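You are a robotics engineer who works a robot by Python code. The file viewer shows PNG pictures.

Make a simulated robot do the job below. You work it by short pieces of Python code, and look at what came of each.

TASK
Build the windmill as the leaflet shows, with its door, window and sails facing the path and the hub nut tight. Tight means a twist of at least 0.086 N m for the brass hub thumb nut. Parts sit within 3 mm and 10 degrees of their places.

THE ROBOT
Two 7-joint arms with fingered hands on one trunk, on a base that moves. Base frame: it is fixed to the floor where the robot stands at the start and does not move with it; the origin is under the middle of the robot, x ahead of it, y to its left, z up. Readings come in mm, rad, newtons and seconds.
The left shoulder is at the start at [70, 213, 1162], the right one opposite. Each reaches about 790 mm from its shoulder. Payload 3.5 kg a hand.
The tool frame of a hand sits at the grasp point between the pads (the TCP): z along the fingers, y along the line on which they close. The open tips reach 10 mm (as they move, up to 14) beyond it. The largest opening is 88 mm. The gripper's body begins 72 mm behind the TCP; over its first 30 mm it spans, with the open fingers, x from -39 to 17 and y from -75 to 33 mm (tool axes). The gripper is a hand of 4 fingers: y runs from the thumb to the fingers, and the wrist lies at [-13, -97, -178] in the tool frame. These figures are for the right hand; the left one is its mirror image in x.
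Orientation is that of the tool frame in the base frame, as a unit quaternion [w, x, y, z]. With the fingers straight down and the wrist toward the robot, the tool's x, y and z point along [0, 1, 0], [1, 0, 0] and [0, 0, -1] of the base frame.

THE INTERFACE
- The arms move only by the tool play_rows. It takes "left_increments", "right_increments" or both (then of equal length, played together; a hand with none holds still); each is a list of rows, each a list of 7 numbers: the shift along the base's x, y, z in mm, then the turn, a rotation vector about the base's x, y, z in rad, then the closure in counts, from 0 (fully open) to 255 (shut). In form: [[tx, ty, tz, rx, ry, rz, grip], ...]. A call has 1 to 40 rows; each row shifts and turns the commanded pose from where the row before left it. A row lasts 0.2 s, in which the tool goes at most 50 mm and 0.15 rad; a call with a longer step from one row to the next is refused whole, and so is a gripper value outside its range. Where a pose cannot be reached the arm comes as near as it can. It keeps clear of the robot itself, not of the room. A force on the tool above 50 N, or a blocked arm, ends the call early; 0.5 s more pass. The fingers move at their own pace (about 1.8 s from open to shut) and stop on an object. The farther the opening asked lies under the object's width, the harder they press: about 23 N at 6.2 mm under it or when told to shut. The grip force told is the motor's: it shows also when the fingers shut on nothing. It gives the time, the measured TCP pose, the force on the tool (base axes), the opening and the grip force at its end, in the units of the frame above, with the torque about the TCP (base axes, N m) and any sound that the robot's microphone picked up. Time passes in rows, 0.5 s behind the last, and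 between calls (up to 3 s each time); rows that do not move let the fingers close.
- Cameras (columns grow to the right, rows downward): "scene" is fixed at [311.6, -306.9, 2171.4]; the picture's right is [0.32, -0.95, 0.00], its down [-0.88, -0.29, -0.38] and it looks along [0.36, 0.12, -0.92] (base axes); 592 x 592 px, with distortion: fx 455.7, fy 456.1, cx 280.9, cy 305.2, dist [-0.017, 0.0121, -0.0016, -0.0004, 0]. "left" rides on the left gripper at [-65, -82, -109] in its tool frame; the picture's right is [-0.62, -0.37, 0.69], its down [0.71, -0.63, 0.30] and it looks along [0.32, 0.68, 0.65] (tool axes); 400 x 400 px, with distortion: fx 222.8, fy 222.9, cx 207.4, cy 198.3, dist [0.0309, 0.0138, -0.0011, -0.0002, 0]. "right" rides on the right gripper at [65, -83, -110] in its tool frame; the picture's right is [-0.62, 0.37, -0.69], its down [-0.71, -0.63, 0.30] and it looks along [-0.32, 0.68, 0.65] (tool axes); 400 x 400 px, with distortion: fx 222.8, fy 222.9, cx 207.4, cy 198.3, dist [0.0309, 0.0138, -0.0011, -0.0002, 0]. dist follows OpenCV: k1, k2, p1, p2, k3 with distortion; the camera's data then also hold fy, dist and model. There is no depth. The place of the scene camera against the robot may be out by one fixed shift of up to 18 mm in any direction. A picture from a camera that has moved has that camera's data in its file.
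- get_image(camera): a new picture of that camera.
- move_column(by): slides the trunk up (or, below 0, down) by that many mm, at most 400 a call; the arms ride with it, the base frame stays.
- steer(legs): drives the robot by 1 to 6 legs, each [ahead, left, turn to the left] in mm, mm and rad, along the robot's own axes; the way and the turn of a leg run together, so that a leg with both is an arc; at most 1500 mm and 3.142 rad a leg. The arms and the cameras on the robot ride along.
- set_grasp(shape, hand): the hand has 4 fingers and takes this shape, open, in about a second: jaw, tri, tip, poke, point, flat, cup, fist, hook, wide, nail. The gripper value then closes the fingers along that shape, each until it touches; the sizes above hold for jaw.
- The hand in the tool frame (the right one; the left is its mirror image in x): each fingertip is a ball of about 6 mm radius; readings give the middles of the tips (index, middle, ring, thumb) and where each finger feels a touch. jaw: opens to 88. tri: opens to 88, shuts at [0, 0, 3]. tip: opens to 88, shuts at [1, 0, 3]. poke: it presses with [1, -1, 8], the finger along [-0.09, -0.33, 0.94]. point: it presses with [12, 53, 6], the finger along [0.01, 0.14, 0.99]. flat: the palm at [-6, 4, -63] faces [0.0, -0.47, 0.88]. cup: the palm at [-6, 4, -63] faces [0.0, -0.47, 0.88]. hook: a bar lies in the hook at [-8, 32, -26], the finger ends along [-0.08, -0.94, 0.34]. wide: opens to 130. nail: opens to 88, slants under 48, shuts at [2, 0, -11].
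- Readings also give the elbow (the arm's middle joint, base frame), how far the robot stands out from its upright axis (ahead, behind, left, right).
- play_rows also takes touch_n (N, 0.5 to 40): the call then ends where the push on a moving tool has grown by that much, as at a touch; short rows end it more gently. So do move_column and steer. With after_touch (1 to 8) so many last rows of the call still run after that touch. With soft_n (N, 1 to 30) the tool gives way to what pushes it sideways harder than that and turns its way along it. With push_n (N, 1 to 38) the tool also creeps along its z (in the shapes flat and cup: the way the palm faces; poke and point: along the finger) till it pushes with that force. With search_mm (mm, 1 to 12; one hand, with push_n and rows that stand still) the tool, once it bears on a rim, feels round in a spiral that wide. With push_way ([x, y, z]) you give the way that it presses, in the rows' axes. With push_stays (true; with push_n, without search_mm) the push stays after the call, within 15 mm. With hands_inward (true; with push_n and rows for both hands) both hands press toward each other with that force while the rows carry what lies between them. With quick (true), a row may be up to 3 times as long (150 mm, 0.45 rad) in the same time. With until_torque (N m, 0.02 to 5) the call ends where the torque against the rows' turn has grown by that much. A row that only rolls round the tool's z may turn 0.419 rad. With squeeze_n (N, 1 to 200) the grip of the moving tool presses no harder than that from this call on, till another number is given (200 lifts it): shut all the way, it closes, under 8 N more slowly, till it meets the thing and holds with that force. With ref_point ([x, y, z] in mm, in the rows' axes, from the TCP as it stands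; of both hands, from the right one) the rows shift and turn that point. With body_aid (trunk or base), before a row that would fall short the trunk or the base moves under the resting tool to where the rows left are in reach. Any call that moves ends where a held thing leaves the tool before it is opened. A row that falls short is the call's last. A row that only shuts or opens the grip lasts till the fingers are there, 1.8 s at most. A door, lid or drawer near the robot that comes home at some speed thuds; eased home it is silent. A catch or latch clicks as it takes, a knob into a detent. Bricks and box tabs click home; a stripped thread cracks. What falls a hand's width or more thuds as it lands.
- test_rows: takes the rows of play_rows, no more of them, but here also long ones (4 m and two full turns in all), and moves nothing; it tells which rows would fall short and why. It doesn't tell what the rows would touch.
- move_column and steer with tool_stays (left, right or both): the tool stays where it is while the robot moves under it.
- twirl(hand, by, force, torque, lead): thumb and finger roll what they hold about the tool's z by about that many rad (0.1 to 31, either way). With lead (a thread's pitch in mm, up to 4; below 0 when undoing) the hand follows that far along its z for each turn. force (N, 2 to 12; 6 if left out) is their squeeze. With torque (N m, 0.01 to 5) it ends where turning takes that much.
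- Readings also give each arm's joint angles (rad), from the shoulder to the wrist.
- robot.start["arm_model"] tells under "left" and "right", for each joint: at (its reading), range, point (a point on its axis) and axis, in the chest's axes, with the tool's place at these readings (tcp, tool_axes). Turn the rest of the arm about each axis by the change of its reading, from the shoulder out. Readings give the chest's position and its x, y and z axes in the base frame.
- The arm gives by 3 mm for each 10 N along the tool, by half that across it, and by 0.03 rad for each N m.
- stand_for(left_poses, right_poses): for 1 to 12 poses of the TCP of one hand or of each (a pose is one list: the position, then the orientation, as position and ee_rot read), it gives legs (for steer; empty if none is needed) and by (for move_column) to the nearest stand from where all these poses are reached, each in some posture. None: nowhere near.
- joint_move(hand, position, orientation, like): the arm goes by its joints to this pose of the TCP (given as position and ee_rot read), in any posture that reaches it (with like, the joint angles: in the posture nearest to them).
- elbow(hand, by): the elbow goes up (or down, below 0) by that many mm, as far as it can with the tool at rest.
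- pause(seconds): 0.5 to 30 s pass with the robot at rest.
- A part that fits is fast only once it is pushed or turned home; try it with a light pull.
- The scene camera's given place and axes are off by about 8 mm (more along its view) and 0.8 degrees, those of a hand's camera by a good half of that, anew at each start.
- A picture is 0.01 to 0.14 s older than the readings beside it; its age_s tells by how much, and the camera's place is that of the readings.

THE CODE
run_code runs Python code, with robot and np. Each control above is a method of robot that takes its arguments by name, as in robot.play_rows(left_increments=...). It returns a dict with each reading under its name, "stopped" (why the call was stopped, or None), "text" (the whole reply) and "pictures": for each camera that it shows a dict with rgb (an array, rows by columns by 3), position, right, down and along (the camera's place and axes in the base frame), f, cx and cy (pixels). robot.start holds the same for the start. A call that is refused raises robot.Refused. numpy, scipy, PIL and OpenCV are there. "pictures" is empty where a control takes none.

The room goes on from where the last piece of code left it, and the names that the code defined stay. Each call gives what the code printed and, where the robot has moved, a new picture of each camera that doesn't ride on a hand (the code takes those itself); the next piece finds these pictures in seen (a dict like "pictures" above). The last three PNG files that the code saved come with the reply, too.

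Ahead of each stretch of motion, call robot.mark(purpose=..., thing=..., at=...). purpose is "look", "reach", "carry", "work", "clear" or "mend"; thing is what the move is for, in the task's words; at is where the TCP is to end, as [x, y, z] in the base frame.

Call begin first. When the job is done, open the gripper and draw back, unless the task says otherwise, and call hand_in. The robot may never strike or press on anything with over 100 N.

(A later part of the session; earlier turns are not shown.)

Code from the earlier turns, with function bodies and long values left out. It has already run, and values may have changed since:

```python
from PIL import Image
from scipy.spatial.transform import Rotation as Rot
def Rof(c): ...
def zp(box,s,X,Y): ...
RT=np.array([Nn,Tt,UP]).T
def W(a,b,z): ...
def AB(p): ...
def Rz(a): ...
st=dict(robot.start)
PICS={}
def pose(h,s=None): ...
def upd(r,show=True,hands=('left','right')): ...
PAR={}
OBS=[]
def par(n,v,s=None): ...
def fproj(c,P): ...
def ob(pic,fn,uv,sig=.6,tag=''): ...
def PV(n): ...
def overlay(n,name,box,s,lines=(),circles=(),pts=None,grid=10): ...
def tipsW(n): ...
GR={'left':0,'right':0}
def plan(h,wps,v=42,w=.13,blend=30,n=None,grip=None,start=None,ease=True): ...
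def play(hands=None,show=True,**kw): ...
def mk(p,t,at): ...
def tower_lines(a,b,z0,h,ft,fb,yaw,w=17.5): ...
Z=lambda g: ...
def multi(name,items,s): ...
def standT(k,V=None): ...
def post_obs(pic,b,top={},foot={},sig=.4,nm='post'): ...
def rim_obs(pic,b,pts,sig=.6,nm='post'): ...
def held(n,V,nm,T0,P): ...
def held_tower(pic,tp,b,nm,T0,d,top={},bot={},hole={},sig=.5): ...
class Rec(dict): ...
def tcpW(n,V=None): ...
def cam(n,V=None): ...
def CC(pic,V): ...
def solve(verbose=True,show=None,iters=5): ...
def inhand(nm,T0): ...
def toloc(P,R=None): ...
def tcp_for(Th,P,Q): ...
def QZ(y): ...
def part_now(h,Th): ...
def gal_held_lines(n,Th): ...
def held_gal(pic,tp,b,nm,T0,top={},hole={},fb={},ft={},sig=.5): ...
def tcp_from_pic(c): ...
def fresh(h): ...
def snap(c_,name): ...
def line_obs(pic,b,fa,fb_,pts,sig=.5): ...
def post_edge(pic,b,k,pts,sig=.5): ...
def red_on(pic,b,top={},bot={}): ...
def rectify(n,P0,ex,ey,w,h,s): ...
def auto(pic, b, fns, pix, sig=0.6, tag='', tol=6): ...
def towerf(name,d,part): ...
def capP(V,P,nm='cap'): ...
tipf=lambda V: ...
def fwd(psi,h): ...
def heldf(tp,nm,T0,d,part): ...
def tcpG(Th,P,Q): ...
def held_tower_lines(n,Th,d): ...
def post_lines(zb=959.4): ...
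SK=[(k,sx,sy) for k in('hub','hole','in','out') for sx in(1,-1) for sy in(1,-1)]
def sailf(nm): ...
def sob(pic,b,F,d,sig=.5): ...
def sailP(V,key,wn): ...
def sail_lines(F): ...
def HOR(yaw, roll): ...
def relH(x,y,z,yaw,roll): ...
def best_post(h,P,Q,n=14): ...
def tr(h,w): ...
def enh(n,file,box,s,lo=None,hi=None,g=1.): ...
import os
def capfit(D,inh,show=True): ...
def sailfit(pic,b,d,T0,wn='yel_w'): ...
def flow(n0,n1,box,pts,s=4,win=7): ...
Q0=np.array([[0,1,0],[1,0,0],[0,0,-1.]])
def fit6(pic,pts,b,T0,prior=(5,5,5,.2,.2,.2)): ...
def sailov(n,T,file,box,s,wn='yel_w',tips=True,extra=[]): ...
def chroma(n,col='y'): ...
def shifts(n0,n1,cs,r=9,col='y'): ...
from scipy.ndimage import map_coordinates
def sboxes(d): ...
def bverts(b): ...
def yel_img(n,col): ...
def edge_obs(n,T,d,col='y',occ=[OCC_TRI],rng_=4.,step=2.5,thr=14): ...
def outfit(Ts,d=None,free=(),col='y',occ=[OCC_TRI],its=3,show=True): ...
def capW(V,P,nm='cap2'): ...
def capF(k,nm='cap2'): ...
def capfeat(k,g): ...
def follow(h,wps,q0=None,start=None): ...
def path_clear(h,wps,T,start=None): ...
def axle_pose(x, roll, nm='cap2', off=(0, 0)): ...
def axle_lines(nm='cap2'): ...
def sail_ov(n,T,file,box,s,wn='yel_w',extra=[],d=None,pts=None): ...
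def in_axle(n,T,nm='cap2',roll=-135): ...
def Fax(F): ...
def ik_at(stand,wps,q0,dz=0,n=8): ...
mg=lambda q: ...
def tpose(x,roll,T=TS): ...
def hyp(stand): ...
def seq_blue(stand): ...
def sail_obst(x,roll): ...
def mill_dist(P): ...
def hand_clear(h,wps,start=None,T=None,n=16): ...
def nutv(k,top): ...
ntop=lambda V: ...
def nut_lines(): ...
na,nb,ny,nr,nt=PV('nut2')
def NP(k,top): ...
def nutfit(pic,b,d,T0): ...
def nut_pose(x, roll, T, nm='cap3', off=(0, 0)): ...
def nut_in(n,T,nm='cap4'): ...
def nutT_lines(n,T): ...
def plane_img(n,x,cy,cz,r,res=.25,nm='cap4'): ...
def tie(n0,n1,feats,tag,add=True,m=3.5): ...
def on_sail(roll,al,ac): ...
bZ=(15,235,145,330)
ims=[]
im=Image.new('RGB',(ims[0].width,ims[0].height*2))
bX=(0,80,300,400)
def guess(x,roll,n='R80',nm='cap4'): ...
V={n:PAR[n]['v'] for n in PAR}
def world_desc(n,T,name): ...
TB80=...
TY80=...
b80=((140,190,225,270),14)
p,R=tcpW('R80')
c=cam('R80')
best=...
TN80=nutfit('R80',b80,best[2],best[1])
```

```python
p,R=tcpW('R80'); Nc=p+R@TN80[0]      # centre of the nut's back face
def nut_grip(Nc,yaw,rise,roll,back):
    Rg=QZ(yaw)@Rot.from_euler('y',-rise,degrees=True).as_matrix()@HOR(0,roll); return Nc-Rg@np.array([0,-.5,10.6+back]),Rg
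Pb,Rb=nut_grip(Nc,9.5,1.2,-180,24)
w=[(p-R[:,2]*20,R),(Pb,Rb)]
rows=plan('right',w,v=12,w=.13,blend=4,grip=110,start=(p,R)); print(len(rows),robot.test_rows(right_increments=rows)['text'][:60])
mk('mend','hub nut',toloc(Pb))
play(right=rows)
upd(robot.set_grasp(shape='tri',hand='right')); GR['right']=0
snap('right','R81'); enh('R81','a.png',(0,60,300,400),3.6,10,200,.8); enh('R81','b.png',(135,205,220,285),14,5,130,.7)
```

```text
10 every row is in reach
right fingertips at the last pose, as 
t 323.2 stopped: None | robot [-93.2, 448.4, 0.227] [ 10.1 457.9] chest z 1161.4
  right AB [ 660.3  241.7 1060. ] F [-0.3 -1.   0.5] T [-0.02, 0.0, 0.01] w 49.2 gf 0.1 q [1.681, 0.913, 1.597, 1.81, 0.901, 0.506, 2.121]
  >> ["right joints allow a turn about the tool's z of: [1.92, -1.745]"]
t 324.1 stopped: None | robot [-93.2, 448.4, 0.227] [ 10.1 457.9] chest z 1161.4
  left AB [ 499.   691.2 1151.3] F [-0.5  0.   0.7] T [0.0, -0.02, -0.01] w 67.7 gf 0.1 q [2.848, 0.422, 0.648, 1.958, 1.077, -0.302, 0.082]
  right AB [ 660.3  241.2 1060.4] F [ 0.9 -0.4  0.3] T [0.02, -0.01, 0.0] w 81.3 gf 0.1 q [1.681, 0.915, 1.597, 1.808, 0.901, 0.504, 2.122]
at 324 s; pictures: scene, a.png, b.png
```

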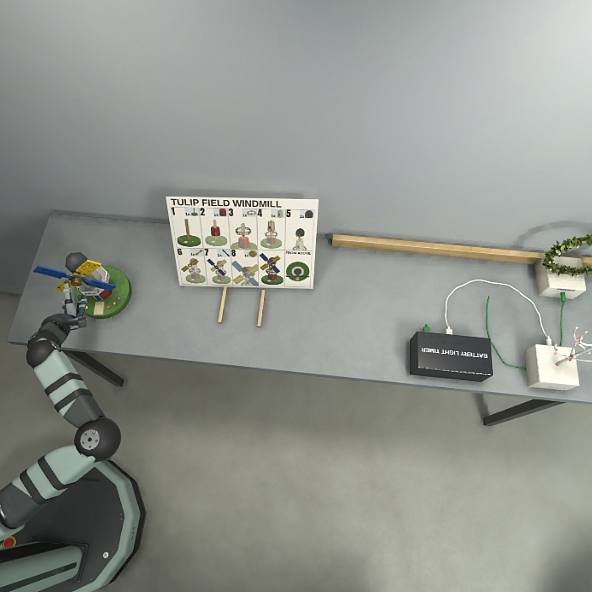

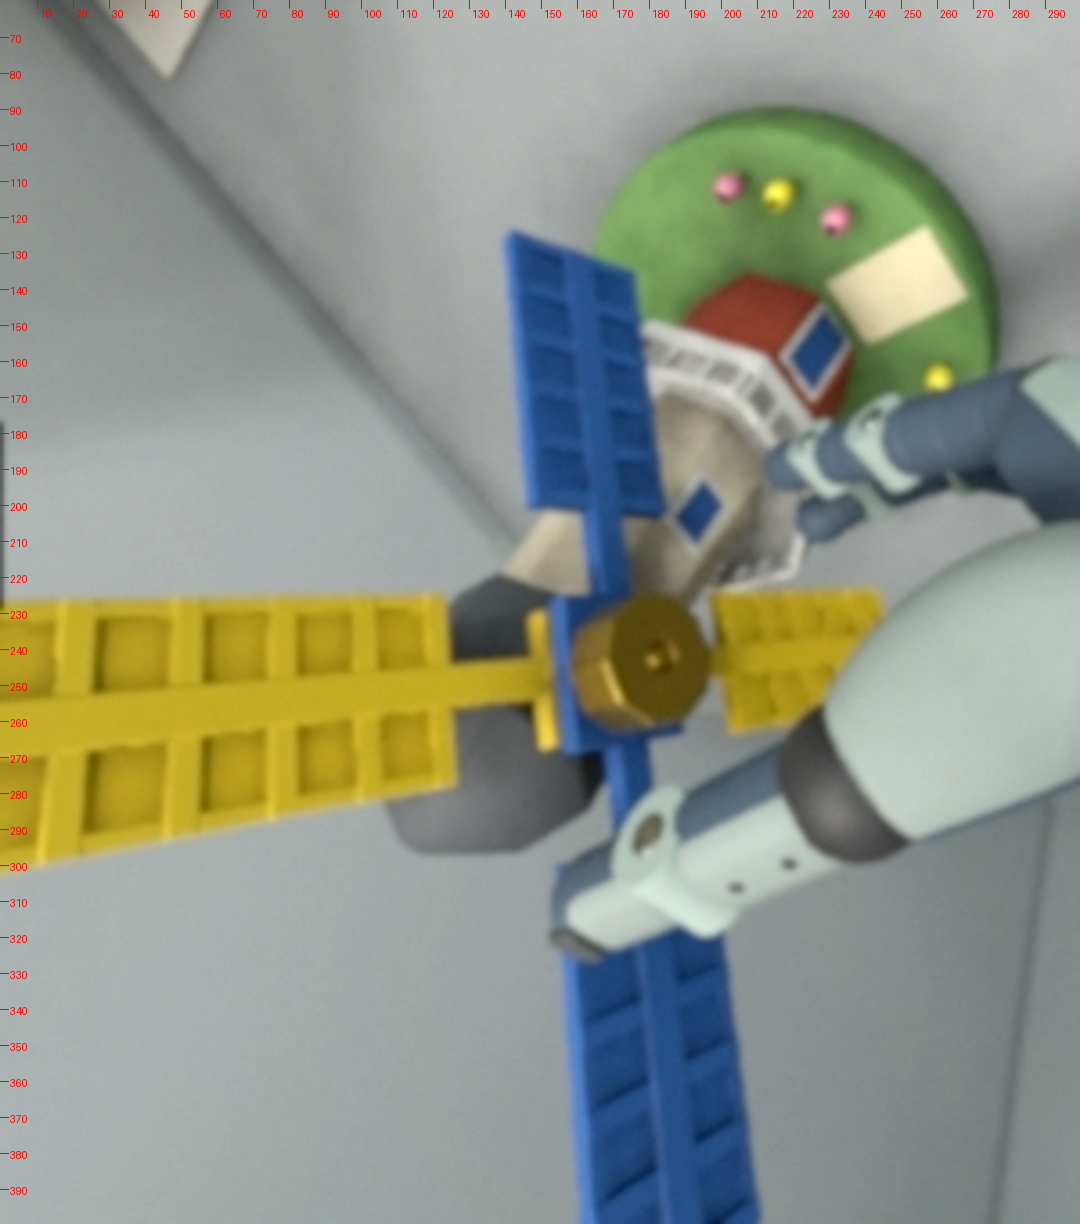

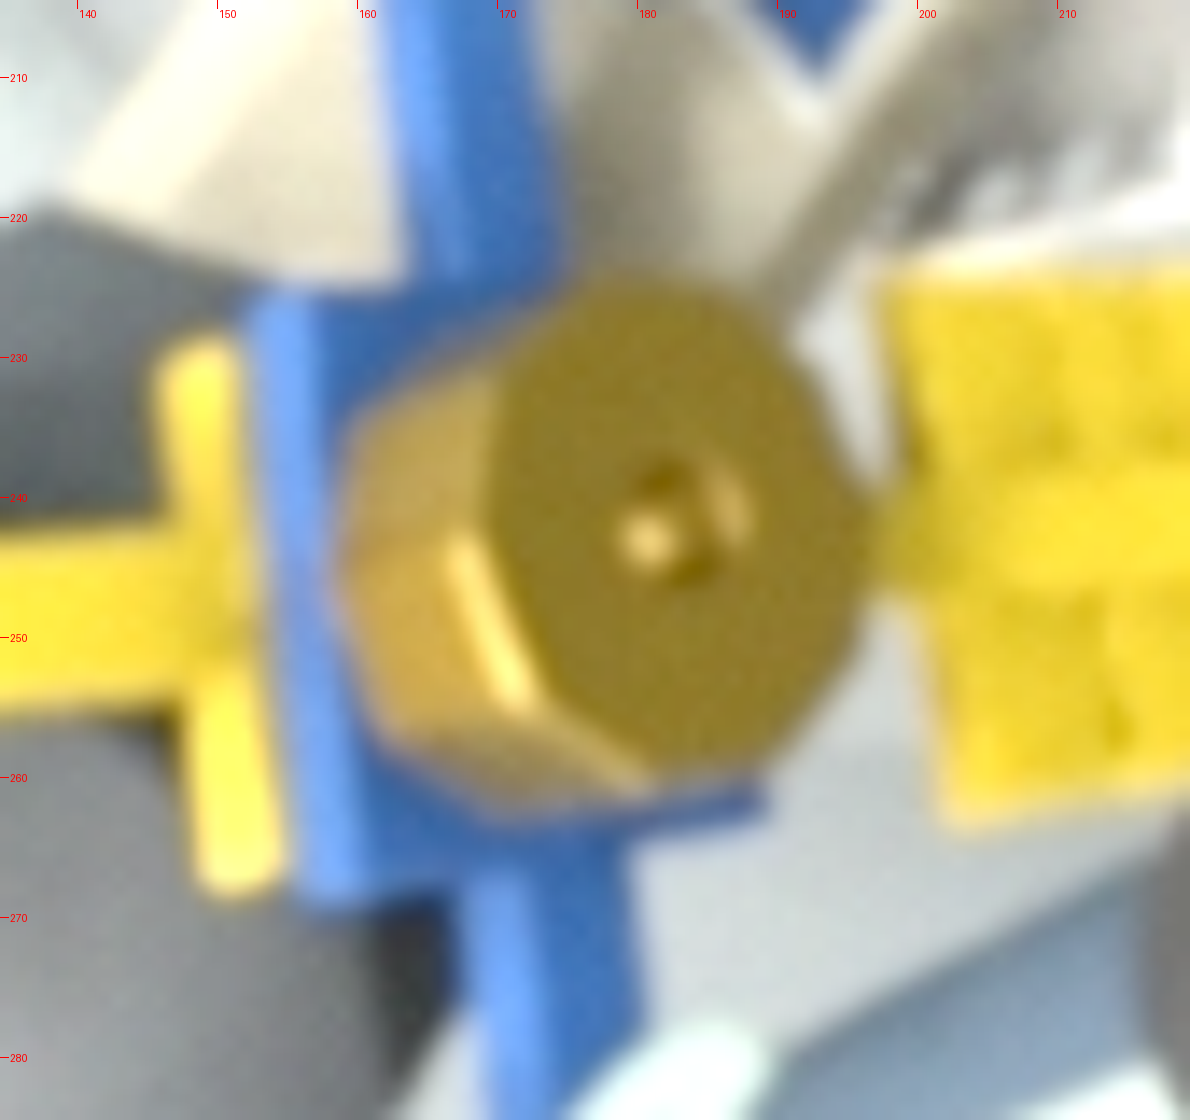

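```python
b81=((0,60,300,400),3.6); b81z=((135,205,220,285),14)
par('rot',[694.5,246.5,1061,9.5,1.],[9,9,9,9,9]); par('rb',[0,0,0,-226.7,0,0],[.01,.8,.8,10,1.,1.]); par('ry',[6,0,0,-135,0,0],[5,.8,.8,10,1.,1.]); par('rn',[0,0],[5,30])
def rotQ(V): return QZ(V['rot'][3])@Rot.from_euler('y',-V['rot'][4],degrees=True).as_matrix()
def sailW(nm,k,wn):
    def f(V):
        s=V[nm]; P=sailP(V,k,wn)-[0,0,6]; return W(*V['rot'][:3])+rotQ(V)@(s[:3]+Rot.from_rotvec(np.radians([0,s[4],s[5]])).as_matrix()@HOR(0,s[3])@Q0@P)
    return f
def nutW(k,nm='rn',ro='rot'):
    def f(V):
        P=np.array([0,0,nt]) if k=='c' else NP(*k); V2={'rot':V[ro]}; return W(*V[ro][:3])+rotQ(V2)@(np.array([-V[nm][0],0,0])+HOR(0,-223.7+V[nm][1])@Q0@P)
    return f
n0=len(OBS)
for pic,b,d in [('R80',(bX,4),{('out',1,1):(300,62),('out',-1,1):(66,150),('in',1,1):(630,388),('in',-1,1):(497,522),('hub',1,1):(710,489),('hub',-1,1):(620,595),('out',1,-1):(1120,872),('out',-1,-1):(1089,1045),('in',1,-1):(904,661)}),
                ('R81',b81,{('out',-1,1):(515,232),('out',1,1):(637,272),('in',-1,1):(537,508),('in',1,1):(665,517)}),('R81',b81z,{('hub',-1,1):(312,288),('hub',-1,-1):(362,905),('hub',1,-1):(772,820)})]:
    for k,u in d.items(): ob(pic,sailW('rb',k,'blu_w'),zp(*b,*u),.8,'rb'+str(k))
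for pic,b,d in [('R80',(bX,4),{('in',1,1):(503,714),('in',-1,1):(680,857),('out',1,-1):(866,250),('out',-1,-1):(957,350),('in',1,-1):(735,418)}),
                ('R81',b81,{('in',1,1):(447,596),('in',-1,1):(458,785),('in',1,-1):(713,592),('in',-1,-1):(730,733),('out',1,-1):(880,590)}),('R81',b81z,{('hub',1,1):(232,335),('hub',-1,1):(278,890)})]:
    for k,u in d.items(): ob(pic,sailW('ry',k,'yel_w'),zp(*b,*u),.8,'ry'+str(k))
solve(verbose=False)
NT={(k,1):nutW((k,1)) for k in range(10)}; NB={(k,0):nutW((k,0)) for k in range(10)}
auto('R80',b80,NT,[(520,560),(620,740),(780,805),(915,755),(990,610),(970,420)],sig=.5,tag='rn'); auto('R80',b80,NB,[(365,635),(460,795),(630,872),(370,455)],sig=.6,tag='rn')
auto('R81',b81z,NT,[(468,535),(520,705),(645,790),(770,775),(855,665),(875,505),(495,355)],sig=.5,tag='rn'); auto('R81',b81z,NB,[(330,560),(380,735),(505,820),(355,420)],sig=.6,tag='rn')
ob('R80',nutW('c'),zp(*b80,768,500),.4,'rnc'); ob('R81',nutW('c'),zp(*b81z,680,522),.4,'rnc')
solve(show=['rot','rb','ry','rn','p_R80','p_R81'])
```

```text
R80 [((6, 1), 1.2), ((5, 1), 0.6), ((4, 1), 0.4), ((3, 1), 1.0), ((2, 1), 0.8), ((1, 1), 0.2)]
R80 [((6, 0), 0.3), ((5, 0), 0.9), ((4, 0), 1.4), ((7, 0), 1.3)]
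R81 [((5, 1), 1.6), ((4, 1), 1.0), ((3, 1), 1.1), ((2, 1), 1.2), ((1, 1), 1.1), ((0, 1), 0.3), ((6, 1), 2.5)]
R81 [((5, 0), 2.5), ((4, 0), 1.4), ((3, 0), 1.2), ((6, 0), 0.9)]
rot [ 694.5  246.5 1061.7    9.3    0.9] sd [1.3 1.1 0.6 0.6 0.6]
rb [   0.     0.5   -0.3 -226.6   -0.6    0.7] sd [0.  0.4 0.3 0.2 0.6 0.7]
ry [   6.5    0.9   -0.5 -135.6    1.2    1.1] sd [0.8 0.4 0.3 0.2 0.7 0.7]
rn [ 0.5 -1.9] sd [0.9 0.5]
p_R80 [ 0.03 -0.   -0.03] [ 0.2  0.6 -0.6] sd [0.11 0.11 0.11] [0.5 0.5 0.5]
p_R81 [-0.02 -0.    0.02] [-0.2 -0.6  0.6] sd [0.11 0.11 0.11] [0.5 0.5 0.5]
rms 0.64 worst [('L9', 'gal3 top1', [-0.2, 1.6]), ('R80', 'rn(1, 1)', [0.4, 1.4]), ('R81', "ry('in', -1, -1)", [2.3, 0.1]), ('R15', 'post top0', [-0.8, -0.9]), ('L9', 'gal3 top4', [-1.2, -0.7])]
at 324 s; pictures: none, as the robot has not moved
```

```python
V={n:PAR[n]['v'] for n in PAR}; Nc=W(*V['rot'][:3])+rotQ(V)@np.array([-.3,0,0])
Pg,Rg=nut_grip(Nc,9.3,.9,-180,.6); p,R=tcpW('R81'); print((R.T@(Pg-p)).round(1))
rows=plan('right',[(Pg-Rg[:,2]*12,Rg),(Pg,Rg)],v=4.5,blend=3,grip=135,start=(p,R),ease=False)
mk('reach','hub nut',toloc(Pg))
play(right=rows,touch_n=3)
snap('right','R82'); print(st['right_fingertips'])
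def nutW_lines(nm='rn',ro='rot'):
    V={n:PAR[n]['v'] for n in PAR}; return [[nutW((k,t),nm,ro)(V) for k in range(11)] for t in(0,1)]
bY=(150,195,240,285); overlay('R82','a.png',bY,12,lines=nutW_lines(),circles=[(t,5.7) for t in tipsW('R82')[[0,1,3]]]); enh('R82','b.png',bY,12,5,130,.7)
p,R=tcpW('R82'); print(R.T@(Nc-p))
```

```text
[ 0.8  1.1 23.2]
t 325.8 stopped: None | robot [-93.2, 448.4, 0.227] [ 10.1 457.9] chest z 1163.3
  right AB [ 682.8  245.8 1059.4] F [-0.6 -0.3  0. ] T [0.02, 0.0, -0.02] w 40.9 gf 0.0 q [1.651, 0.853, 1.62, 1.696, 0.88, 0.492, 2.068]
  >> ["right joints allow a turn about the tool's z of: [2.094, -5.411]"]
[[6.7, 28.0, 2.9], [-7.0, 26.6, 4.3], [-20.6, -6.2, -46.1], [-0.1, -26.6, 2.3]]
[ 1.  -2.5 11.1]
at 326 s; pictures: scene, a.png, b.png
```

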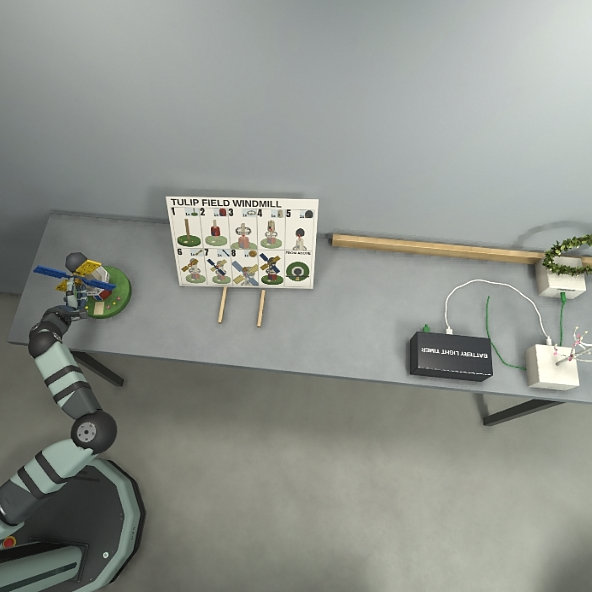

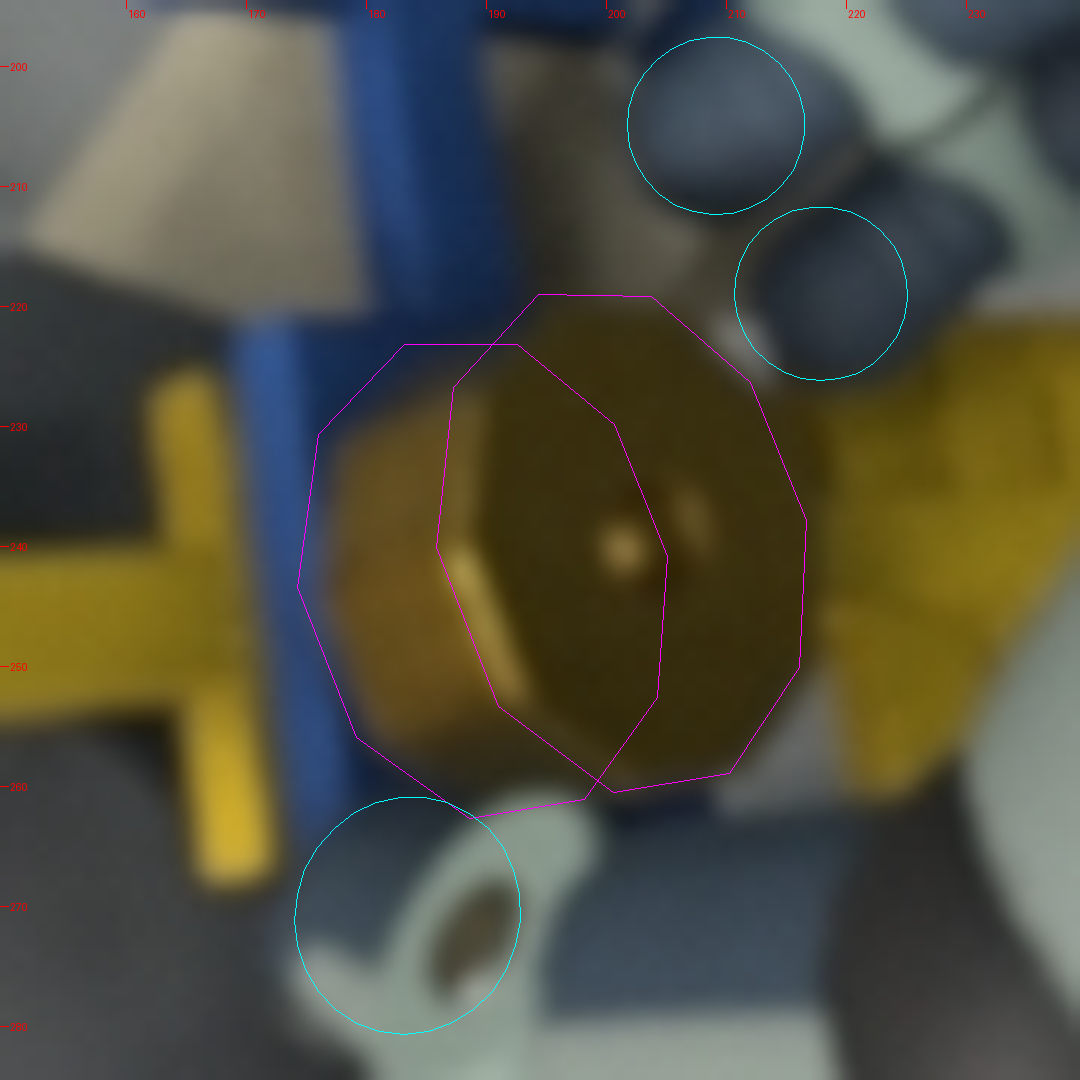

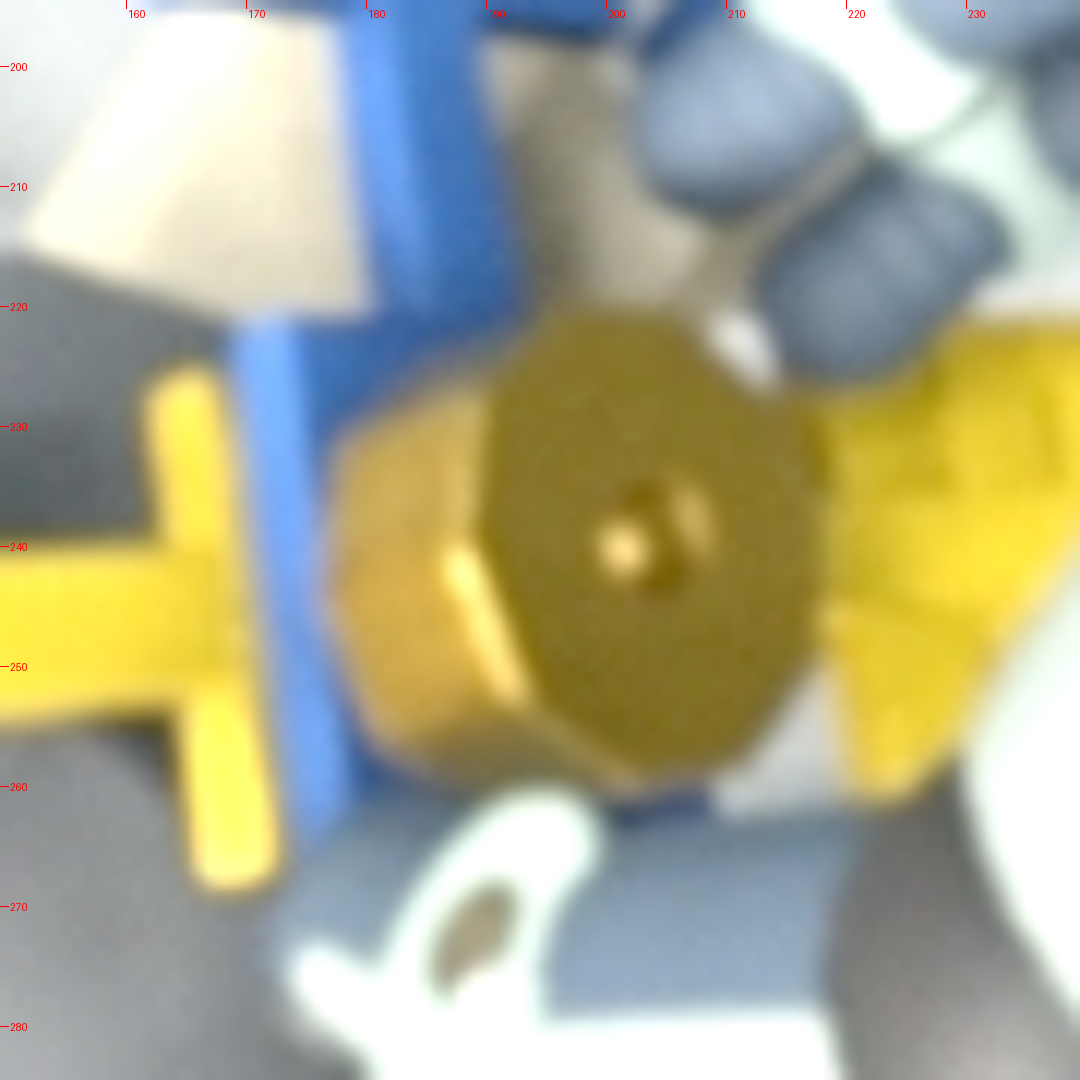

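```python
import inspect
print(st.keys() if hasattr(st,'keys') else st)
print(pose('right'))
snap('right','R83')
enh('R83','R83z.png',(120,140,300,320),5,0,255,1.0)
```

```text
dict_keys(['stopped', 'text', 'time', 'left_position', 'left_ee_rot', 'left_contact_force', 'left_wrist_torque', 'left_gripper_width', 'left_grip_force', 'left_shape', 'left_fingertips', 'left_joint angles', 'left_elbow', 'right_position', 'right_ee_rot', 'right_contact_force', 'right_wrist_torque', 'right_gripper_width', 'right_grip_force', 'right_shape', 'right_fingertips', 'right_joint angles', 'right_elbow', 'trunk travel left (down, up)', 'robot x, y, heading', 'stands out', 'chest position', 'chest axes', 'pictures', 'arm_model', "right joints allow a turn about the tool's z of", "left joints allow a turn about the tool's z of", 'left_mean force', 'right_mean force', 'stopped in row 9 (left hand)', 'stopped in row 6 (left hand)', 'stopped in row 5 (left hand)', 'stopped in row 20 (right hand)', 'stopped in row 13 (left hand)', 'stopped in row 24 (right hand)', 'stopped in row 8 (left hand)', 'stopped in row 6 (right hand)', 'stopped in row 7 (right hand)', 'stopped in row 8 (right hand)', 'stopped in row 4 (right hand)', 'fingers rolled', 'strokes'])
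(array([ 610. ,  393.1, 1059.4]), array([[ 0.4,  0. ,  0.9],
       [-0.9,  0. ,  0.4],
       [ 0. , -1. ,  0. ]]))
at 326 s; pictures: R83z.png
```

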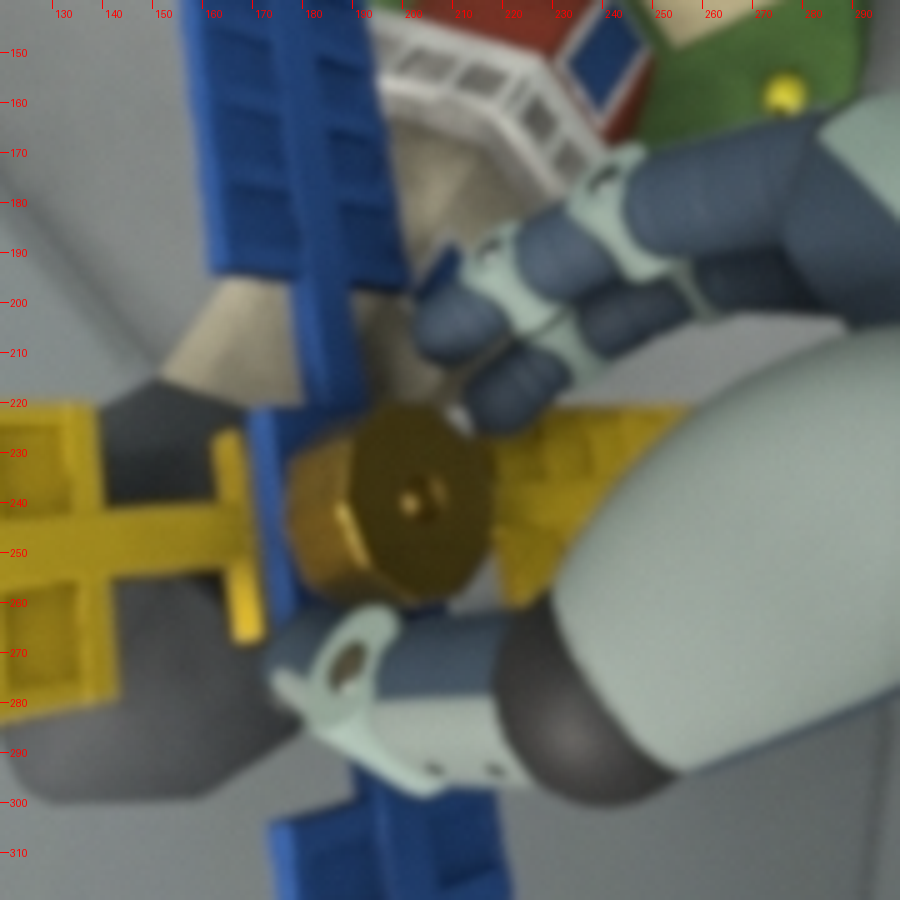

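```python
print(st['right_fingertips'], st['right_gripper_width'], st['right_wrist_torque'], st['right_contact_force'])
print(st['text'])
print(np.round(pose('right')[1],4))
```

```text
[[6.7, 28.0, 2.9], [-7.0, 26.6, 4.3], [-20.6, -6.2, -46.1], [-0.1, -26.6, 2.3]] 40.9 [0.02, 0.0, -0.02] [-0.5, -0.4, 0.0]
time: 325.8
left_position: [330.7, 785.7, 1151.3]
left_ee_rot: [-0.003, 0.438, 0.899, 0.001]
left_contact_force: [-0.1, 0.1, 0.3]
left_wrist_torque: [0.04, 0.02, -0.01]
left_gripper_width: 67.7
left_grip_force: 0.1
left_shape: jaw
left_fingertips: [[-4.9, 38.4, 4.0], [8.8, 40.3, 3.6], [24.0, 40.5, 0.6], [0.0, -40.3, 2.8]]
left_joint angles: [2.848, 0.424, 0.648, 1.962, 1.077, -0.298, 0.086]
left_elbow: [5.1, 802.2, 1420.0]
right_position: [610.0, 393.1, 1059.4]
right_ee_rot: [0.591, -0.582, 0.391, -0.398]
right_contact_force: [-0.5, -0.4, 0.0]
right_wrist_torque: [0.02, 0.0, -0.02]
right_gripper_width: 40.9
right_grip_force: 0.0
right_shape: tri
right_fingertips: [[6.7, 28.0, 2.9], [-7.0, 26.6, 4.3], [-20.6, -6.2, -46.1], [-0.1, -26.6, 2.3]]
right_joint angles: [1.651, 0.853, 1.62, 1.696, 0.88, 0.492, 2.068]
right_elbow: [277.0, 111.2, 1182.6]
right joints allow a turn about the tool's z of: [2.094, -5.411]
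trunk travel left (down, up): [-725.0, 115.0]
robot x, y, heading: [-93.2, 448.4, 0.227]
stands out: [686.0, 265.0, 390.0, 483.0]
chest position: [-89.7, 452.9, 1163.3]
chest axes: [[0.9742, 0.2258, -0.0031], [-0.2258, 0.9742, 0.0005], [0.0031, 0.0003, 1.0]]
[[ 0.4  0.   0.9]
 [-0.9  0.   0.4]
 [ 0.  -1.   0. ]]
at 326 s; pictures: none, as the robot has not moved
```

```python
P,R=pose('right')
print(R.round(3).tolist())
d=R@np.array([0.3,-1.0,-0.3])
mk('work','brass hub thumb nut',P+d)
r=play(right=[[*map(float,d),0,0,0,150],Z(255),Z(255),Z(255)],squeeze_n=14)
print(st['right_fingertips'],st['right_gripper_width'],st['right_grip_force'])
print(r['text'])
snap('right','R84')
enh('R84','R84z.png',(120,140,300,320),5,0,255,1.0)
```

```text
[[0.377, 0.015, 0.926], [-0.926, 0.005, 0.377], [0.001, -1.0, 0.016]]
t 327.9 stopped: None | robot [-93.2, 448.4, 0.227] [ 10.1 457.9] chest z 1163.3
  right AB [ 682.3  242.3 1059.9] F [-0.1  1.2  0.4] T [0.03, 0.04, 0.01] w 19.3 gf 10.8 q [1.651, 0.853, 1.62, 1.696, 0.881, 0.49, 2.07]
   right_touch [[7.1, 11.4, 4.3], [-4.4, 10.1, 3.8], None, [0.8, -15.0, 2.6]]
  >> ['left_mean force: [0.15, -0.02, -0.22]', 'right_mean force: [-0.5, 0.31, 0.17]', 'right_touch: [[7.1, 11.4, 4.3], [-4.4, 10.1, 3.8], -, [0.8, -15.0, 2.6]]', "right joints allow a turn about the tool's z of: [2.094, -5.411]"]
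[[7.1, 14.1, 4.8], [-7.4, 13.1, 3.1], [-20.6, -6.2, -50.3], [0.1, -19.4, 2.2]] 19.3 10.8
time: 327.9
left_position: [330.7, 785.8, 1151.3]
left_ee_rot: [-0.003, 0.438, 0.899, 0.001]
left_contact_force: [-0.7, 0.1, 1.0]
left_mean force: [0.15, -0.02, -0.22]
left_wrist_torque: [0.01, 0.01, -0.02]
left_gripper_width: 67.7
left_grip_force: 0.0
left_shape: jaw
left_fingertips: [[-4.9, 38.4, 4.0], [8.8, 40.3, 3.6], [24.0, 40.5, 0.6], [0.0, -40.3, 2.8]]
left_joint angles: [2.848, 0.424, 0.648, 1.962, 1.077, -0.298, 0.086]
left_elbow: [5.1, 802.2, 1420.0]
right_position: [610.3, 389.6, 1059.9]
right_ee_rot: [0.591, -0.582, 0.391, -0.398]
right_contact_force: [-0.4, 1.1, 0.4]
right_mean force: [-0.5, 0.31, 0.17]
right_wrist_torque: [0.03, 0.04, 0.01]
right_gripper_width: 19.3
right_grip_force: 10.8
right_shape: tri
right_fingertips: [[7.1, 14.1, 4.8], [-7.4, 13.1, 3.1], [-20.6, -6.2, -50.3], [0.1, -19.4, 2.2]]
right_touch: [[7.1, 11.4, 4.3], [-4.4, 10.1, 3.8], -, [0.8, -15.0, 2.6]]
right_joint angles: [1.651, 0.853, 1.62, 1.696, 0.881, 0.49, 2.07]
right_elbow: [280.2, 111.9, 1182.4]
right joints allow a turn about the tool's z of: [2.094, -5.411]
trunk travel left (down, up): [-725.0, 115.0]
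robot x, y, heading: [-93.2, 448.4, 0.227]
stands out: [686.0, 265.0, 390.0, 483.0]
chest position: [-89.6, 453.0, 1163.3]
chest axes: [[0.9742, 0.2259, -0.0032], [-0.2259, 0.9742, 0.0003], [0.0032, 0.0004, 1.0]]
at 328 s; pictures: scene, R84z.png
```

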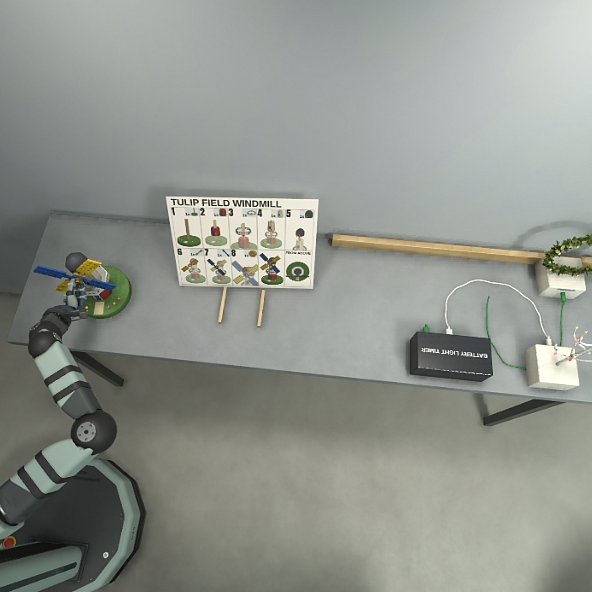

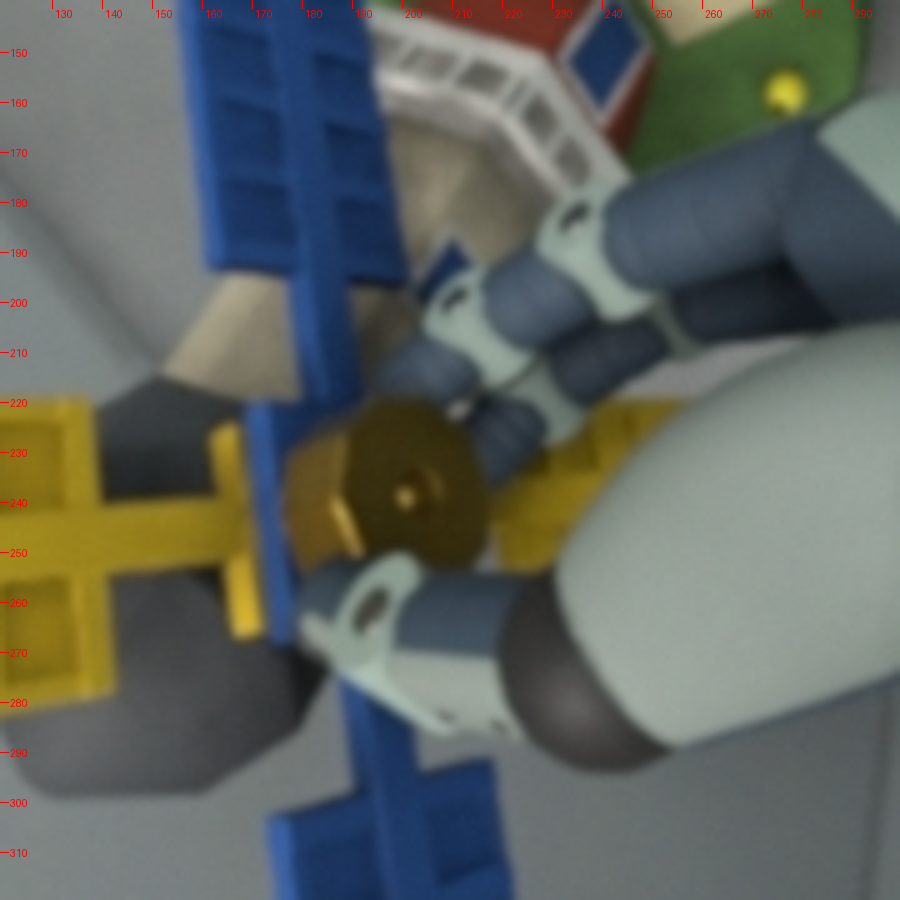

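```python
P,R=pose('right'); zt=R[:,2]; P84,R84=P.copy(),R.copy()
ref=R@np.array([.9,-2.1,4.])
rows=[[0,0,0,*map(float,zt*.025),255] for _ in range(20)]
r=play(right=rows,until_torque=0.12,ref_point=[float(x) for x in ref])
P,R=pose('right')
print('turned',Rot.from_matrix(R84.T@R).as_rotvec().round(3).tolist(),'Tz',np.dot(st['right_wrist_torque'],zt).round(3))
print(st['right_fingertips'],st['right_gripper_width'],st['right_grip_force'])
snap('right','R85')
enh('R85','R85z.png',(120,140,300,320),5,0,255,1.0)
```

```text
t 331.6 stopped: stopped in row 11 (right hand): the torque grew by the amount asked; the commanded pose is now the measured one | robot [-93.2, 448.4, 0.227] [ 10.1 457.9] chest z 1163.3
  right AB [ 683.   244.4 1060.7] F [-1.2  1.4  0.5] T [-0.14, -0.03, 0.0] w 17.6 gf 14.6 q [1.602, 0.913, 1.674, 1.682, 0.784, 0.332, 2.157]
   right_touch [[6.6, 11.7, 2.3], [-6.4, 10.0, 3.0], None, [-0.6, -14.4, 2.2]]
  >> ['right_touch: [[6.6, 11.7, 2.3], [-6.4, 10.0, 3.0], -, [-0.6, -14.4, 2.2]]', "right joints allow a turn about the tool's z of: [1.745, -5.585]", 'stopped in row 11 (right hand): the torque grew by the amount asked; the commanded pose is now the measured one']
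turned [-0.0, -0.001, 0.249] Tz -0.141
[[8.1, 13.3, 3.6], [-8.6, 13.4, 3.3], [-21.5, -3.8, -54.6], [-2.0, -18.7, 2.0]] 17.6 14.6
at 332 s; pictures: scene, R85z.png
```

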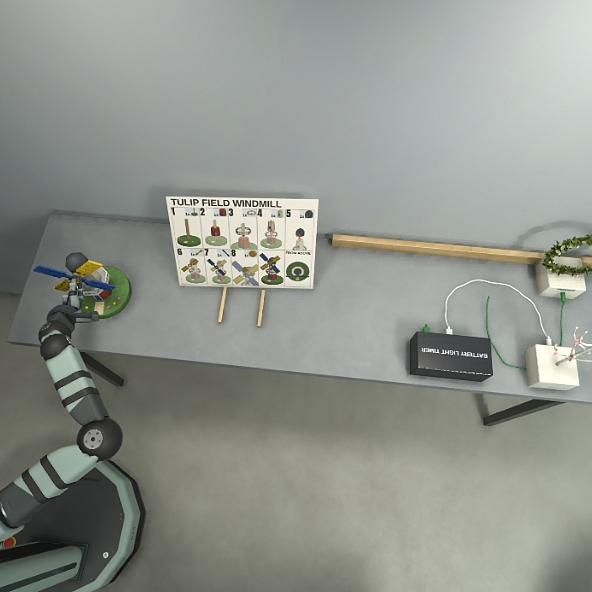

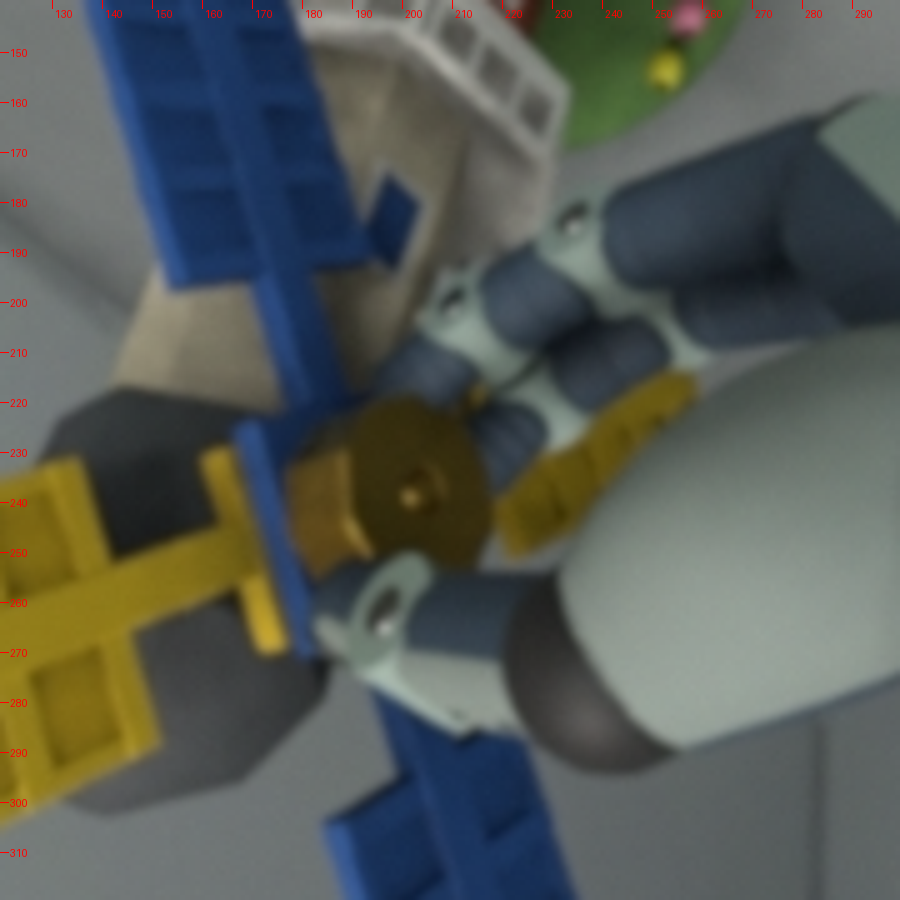

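```python
Ts=[]
for i in range(3):
    r=upd(robot.pause(seconds=0.5),False)
    Ts.append(st['right_wrist_torque']); print(st['right_wrist_torque'],st['right_contact_force'],st.get('right_mean force'),round(float(np.dot(st['right_wrist_torque'],zt)),3),st['right_fingertips'],st['right_grip_force'])
print(np.mean(Ts,0)@zt)
print(r['text'][-600:])
snap('right','R86')
enh('R86','R86z.png',(120,140,300,320),5,0,255,1.0)
```

```text
[-0.1, -0.01, -0.01] [-1.9, 1.7, -0.4] [-0.73, 1.45, 0.21] -0.097 [[8.1, 13.6, 4.1], [-8.6, 13.4, 3.3], [-21.5, -3.8, -54.6], [-0.5, -18.1, 2.4]] 14.0
[-0.09, -0.02, 0.04] [-0.7, 1.0, 0.7] [-0.85, 1.75, 0.07] -0.09 [[8.1, 13.6, 4.1], [-8.6, 13.4, 3.3], [-21.5, -3.8, -54.6], [-0.5, -18.1, 2.4]] 13.8
[-0.1, 0.01, -0.05] [-0.7, 1.2, -0.2] [-1.25, 2.05, 0.42] -0.09 [[7.2, 14.7, 4.3], [-8.6, 13.4, 3.3], [-21.5, -3.8, -54.6], [-0.5, -18.1, 2.4]] 14.0
-0.0921424945044315
5]
right_gripper_width: 17.5
right_grip_force: 14.0
right_shape: tri
right_fingertips: [[7.2, 14.7, 4.3], [-8.6, 13.4, 3.3], [-21.5, -3.8, -54.6], [-0.5, -18.1, 2.4]]
right_touch: [[6.5, 11.4, 4.2], [-5.5, 10.2, 3.2], -, [-0.3, -15.0, 1.9]]
right_joint angles: [1.602, 0.911, 1.674, 1.682, 0.784, 0.332, 2.157]
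right_elbow: [269.9, 97.3, 1173.1]
trunk travel left (down, up): [-726.0, 114.0]
robot x, y, heading: [-93.2, 448.4, 0.227]
stands out: [685.0, 265.0, 390.0, 497.0]
chest position: [-90.0, 453.4, 1163.3]
chest axes: [[0.9742, 0.2259, -0.003], [-0.2259, 0.9742, 0.0], [0.0029, 0.0007, 1.0]]
at 333 s; pictures: scene, R86z.png
```

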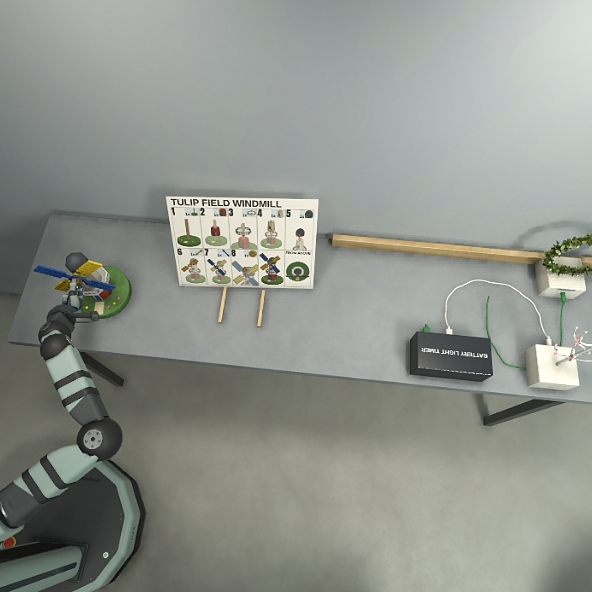

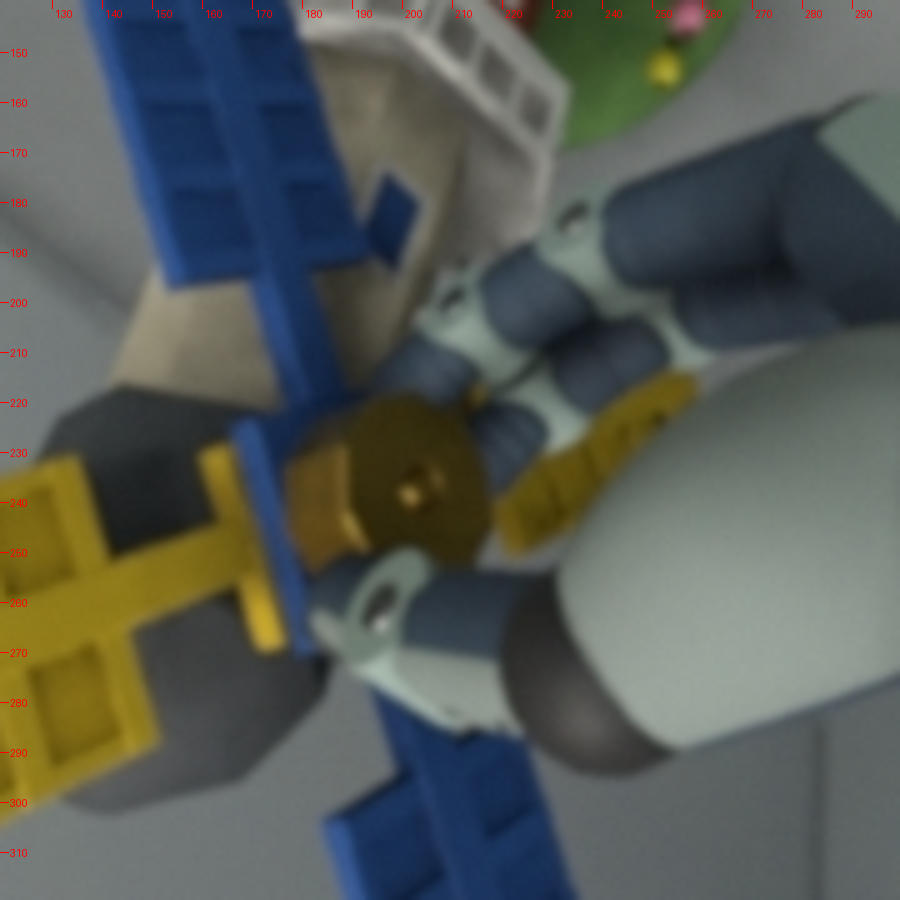

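```python
P,R=pose('right'); zt=R[:,2]
ref=R@np.array([.3,-2.1,4.])
rows=[[0,0,0,*map(float,zt*.02),255] for _ in range(8)]
r=play(right=rows,until_torque=0.05,ref_point=[float(x) for x in ref])
P,R=pose('right')
print('turned',Rot.from_matrix(R84.T@R).as_rotvec().round(3).tolist(),'Tz',np.dot(st['right_wrist_torque'],zt).round(3))
snap('right','R87')
Ts=[]
for i in range(2):
    r=upd(robot.pause(seconds=0.5),False)
    Ts.append(st['right_wrist_torque']); print(st['right_wrist_torque'],st.get('right_mean force'),round(float(np.dot(st['right_wrist_torque'],zt)),3),st['right_fingertips'],st['right_grip_force'])
enh('R87','R87z.png',(120,140,300,320),5,0,255,1.0)
```

```text
t 336.0 stopped: None | robot [-93.2, 448.4, 0.227] [ 10.1 457.9] chest z 1163.3
  right AB [ 682.   246.1 1060.6] F [0.4 1.7 0.7] T [-0.16, -0.05, -0.01] w 17.1 gf 13.8 q [1.56, 0.946, 1.705, 1.676, 0.71, 0.243, 2.218]
   right_touch [[6.5, 10.7, 3.7], [-6.5, 8.6, 3.6], None, [1.3, -14.8, 2.3]]
  >> ['right_touch: [[6.5, 10.7, 3.7], [-6.5, 8.6, 3.6], -, [1.3, -14.8, 2.3]]', "right joints allow a turn about the tool's z of: [1.571, -5.76]"]
turned [0.005, 0.003, 0.404] Tz -0.167
[-0.16, -0.03, -0.01] [-1.02, 1.91, -0.17] -0.16 [[6.0, 13.3, 4.7], [-8.0, 12.3, 4.4], [-21.5, -3.8, -54.6], [0.2, -17.3, 2.4]] 14.6
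[-0.13, -0.04, 0.02] [-0.45, 1.59, 0.16] -0.135 [[6.0, 13.3, 4.7], [-8.0, 12.3, 4.4], [-21.5, -3.8, -54.6], [0.2, -17.3, 2.4]] 14.2
at 337 s; pictures: scene, R87z.png
```

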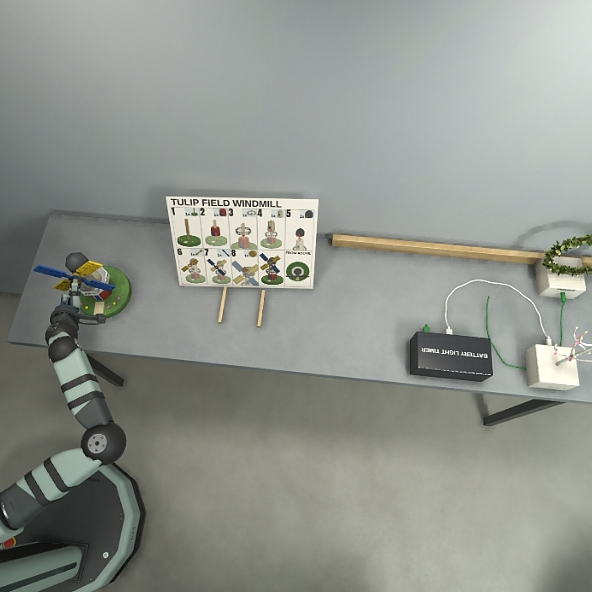

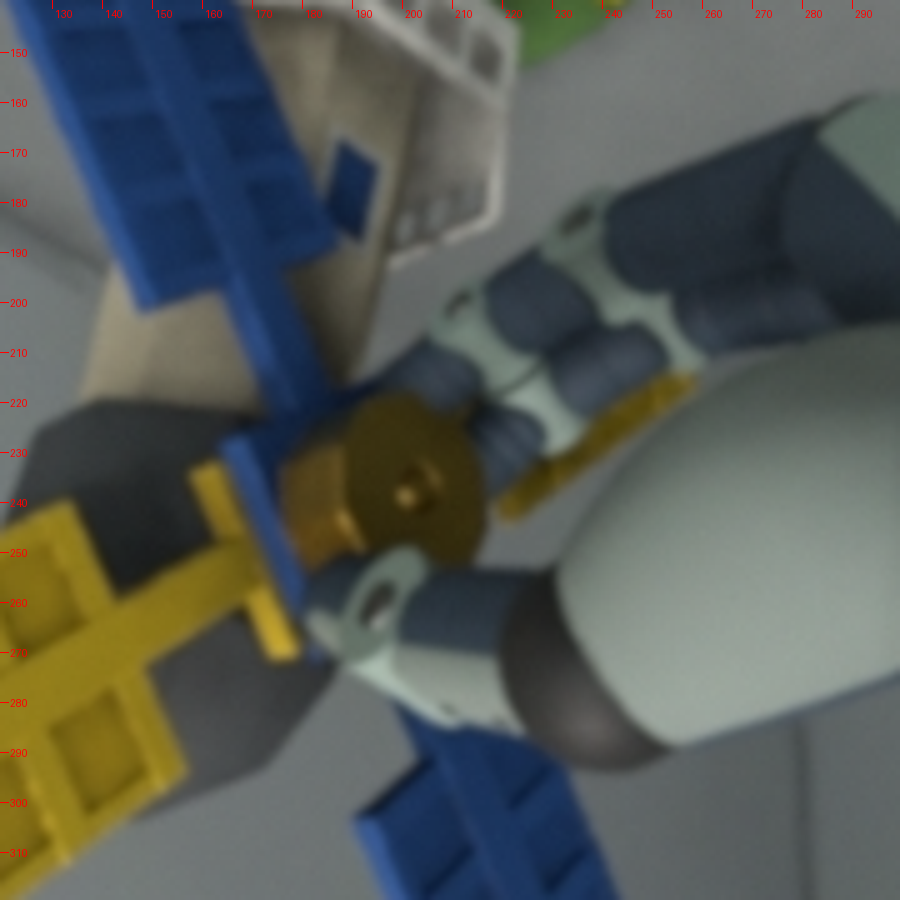

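```python
V={n:PAR[n]['v'] for n in PAR}
def planeview(n,xoff,half=70,s=4):
    c=cam(n); Q=rotQ(V); O_=W(*V['rot'][:3])
    u=np.linspace(-half,half,2*half*s); U,Vv=np.meshgrid(u,u)
    Pp=O_+(np.stack([np.full(U.size,xoff),-U.ravel(),-Vv.ravel()],1))@Q.T
    uv=fproj(c,Pp); img=np.asarray(PICS[n]['rgb']).astype(float)
    out=np.stack([map_coordinates(img[...,k],[uv[:,1],uv[:,0]],order=1) for k in range(3)],-1).reshape(U.shape+(3,))
    return np.clip((out/255)**.7*300,0,255).astype(np.uint8)
ims=[planeview(n,0) for n in('R83','R84','R86','R87')]
Image.fromarray(np.vstack([np.hstack(ims[:2]),np.hstack(ims[2:])])).save('pv.png')
ims=[planeview(n,-12.2,20,12) for n in('R83','R84','R86','R87')]
Image.fromarray(np.vstack([np.hstack(ims[:2]),np.hstack(ims[2:])])).save('pv2.png')
```

```text
at 337 s; pictures: pv.png, pv2.png
```

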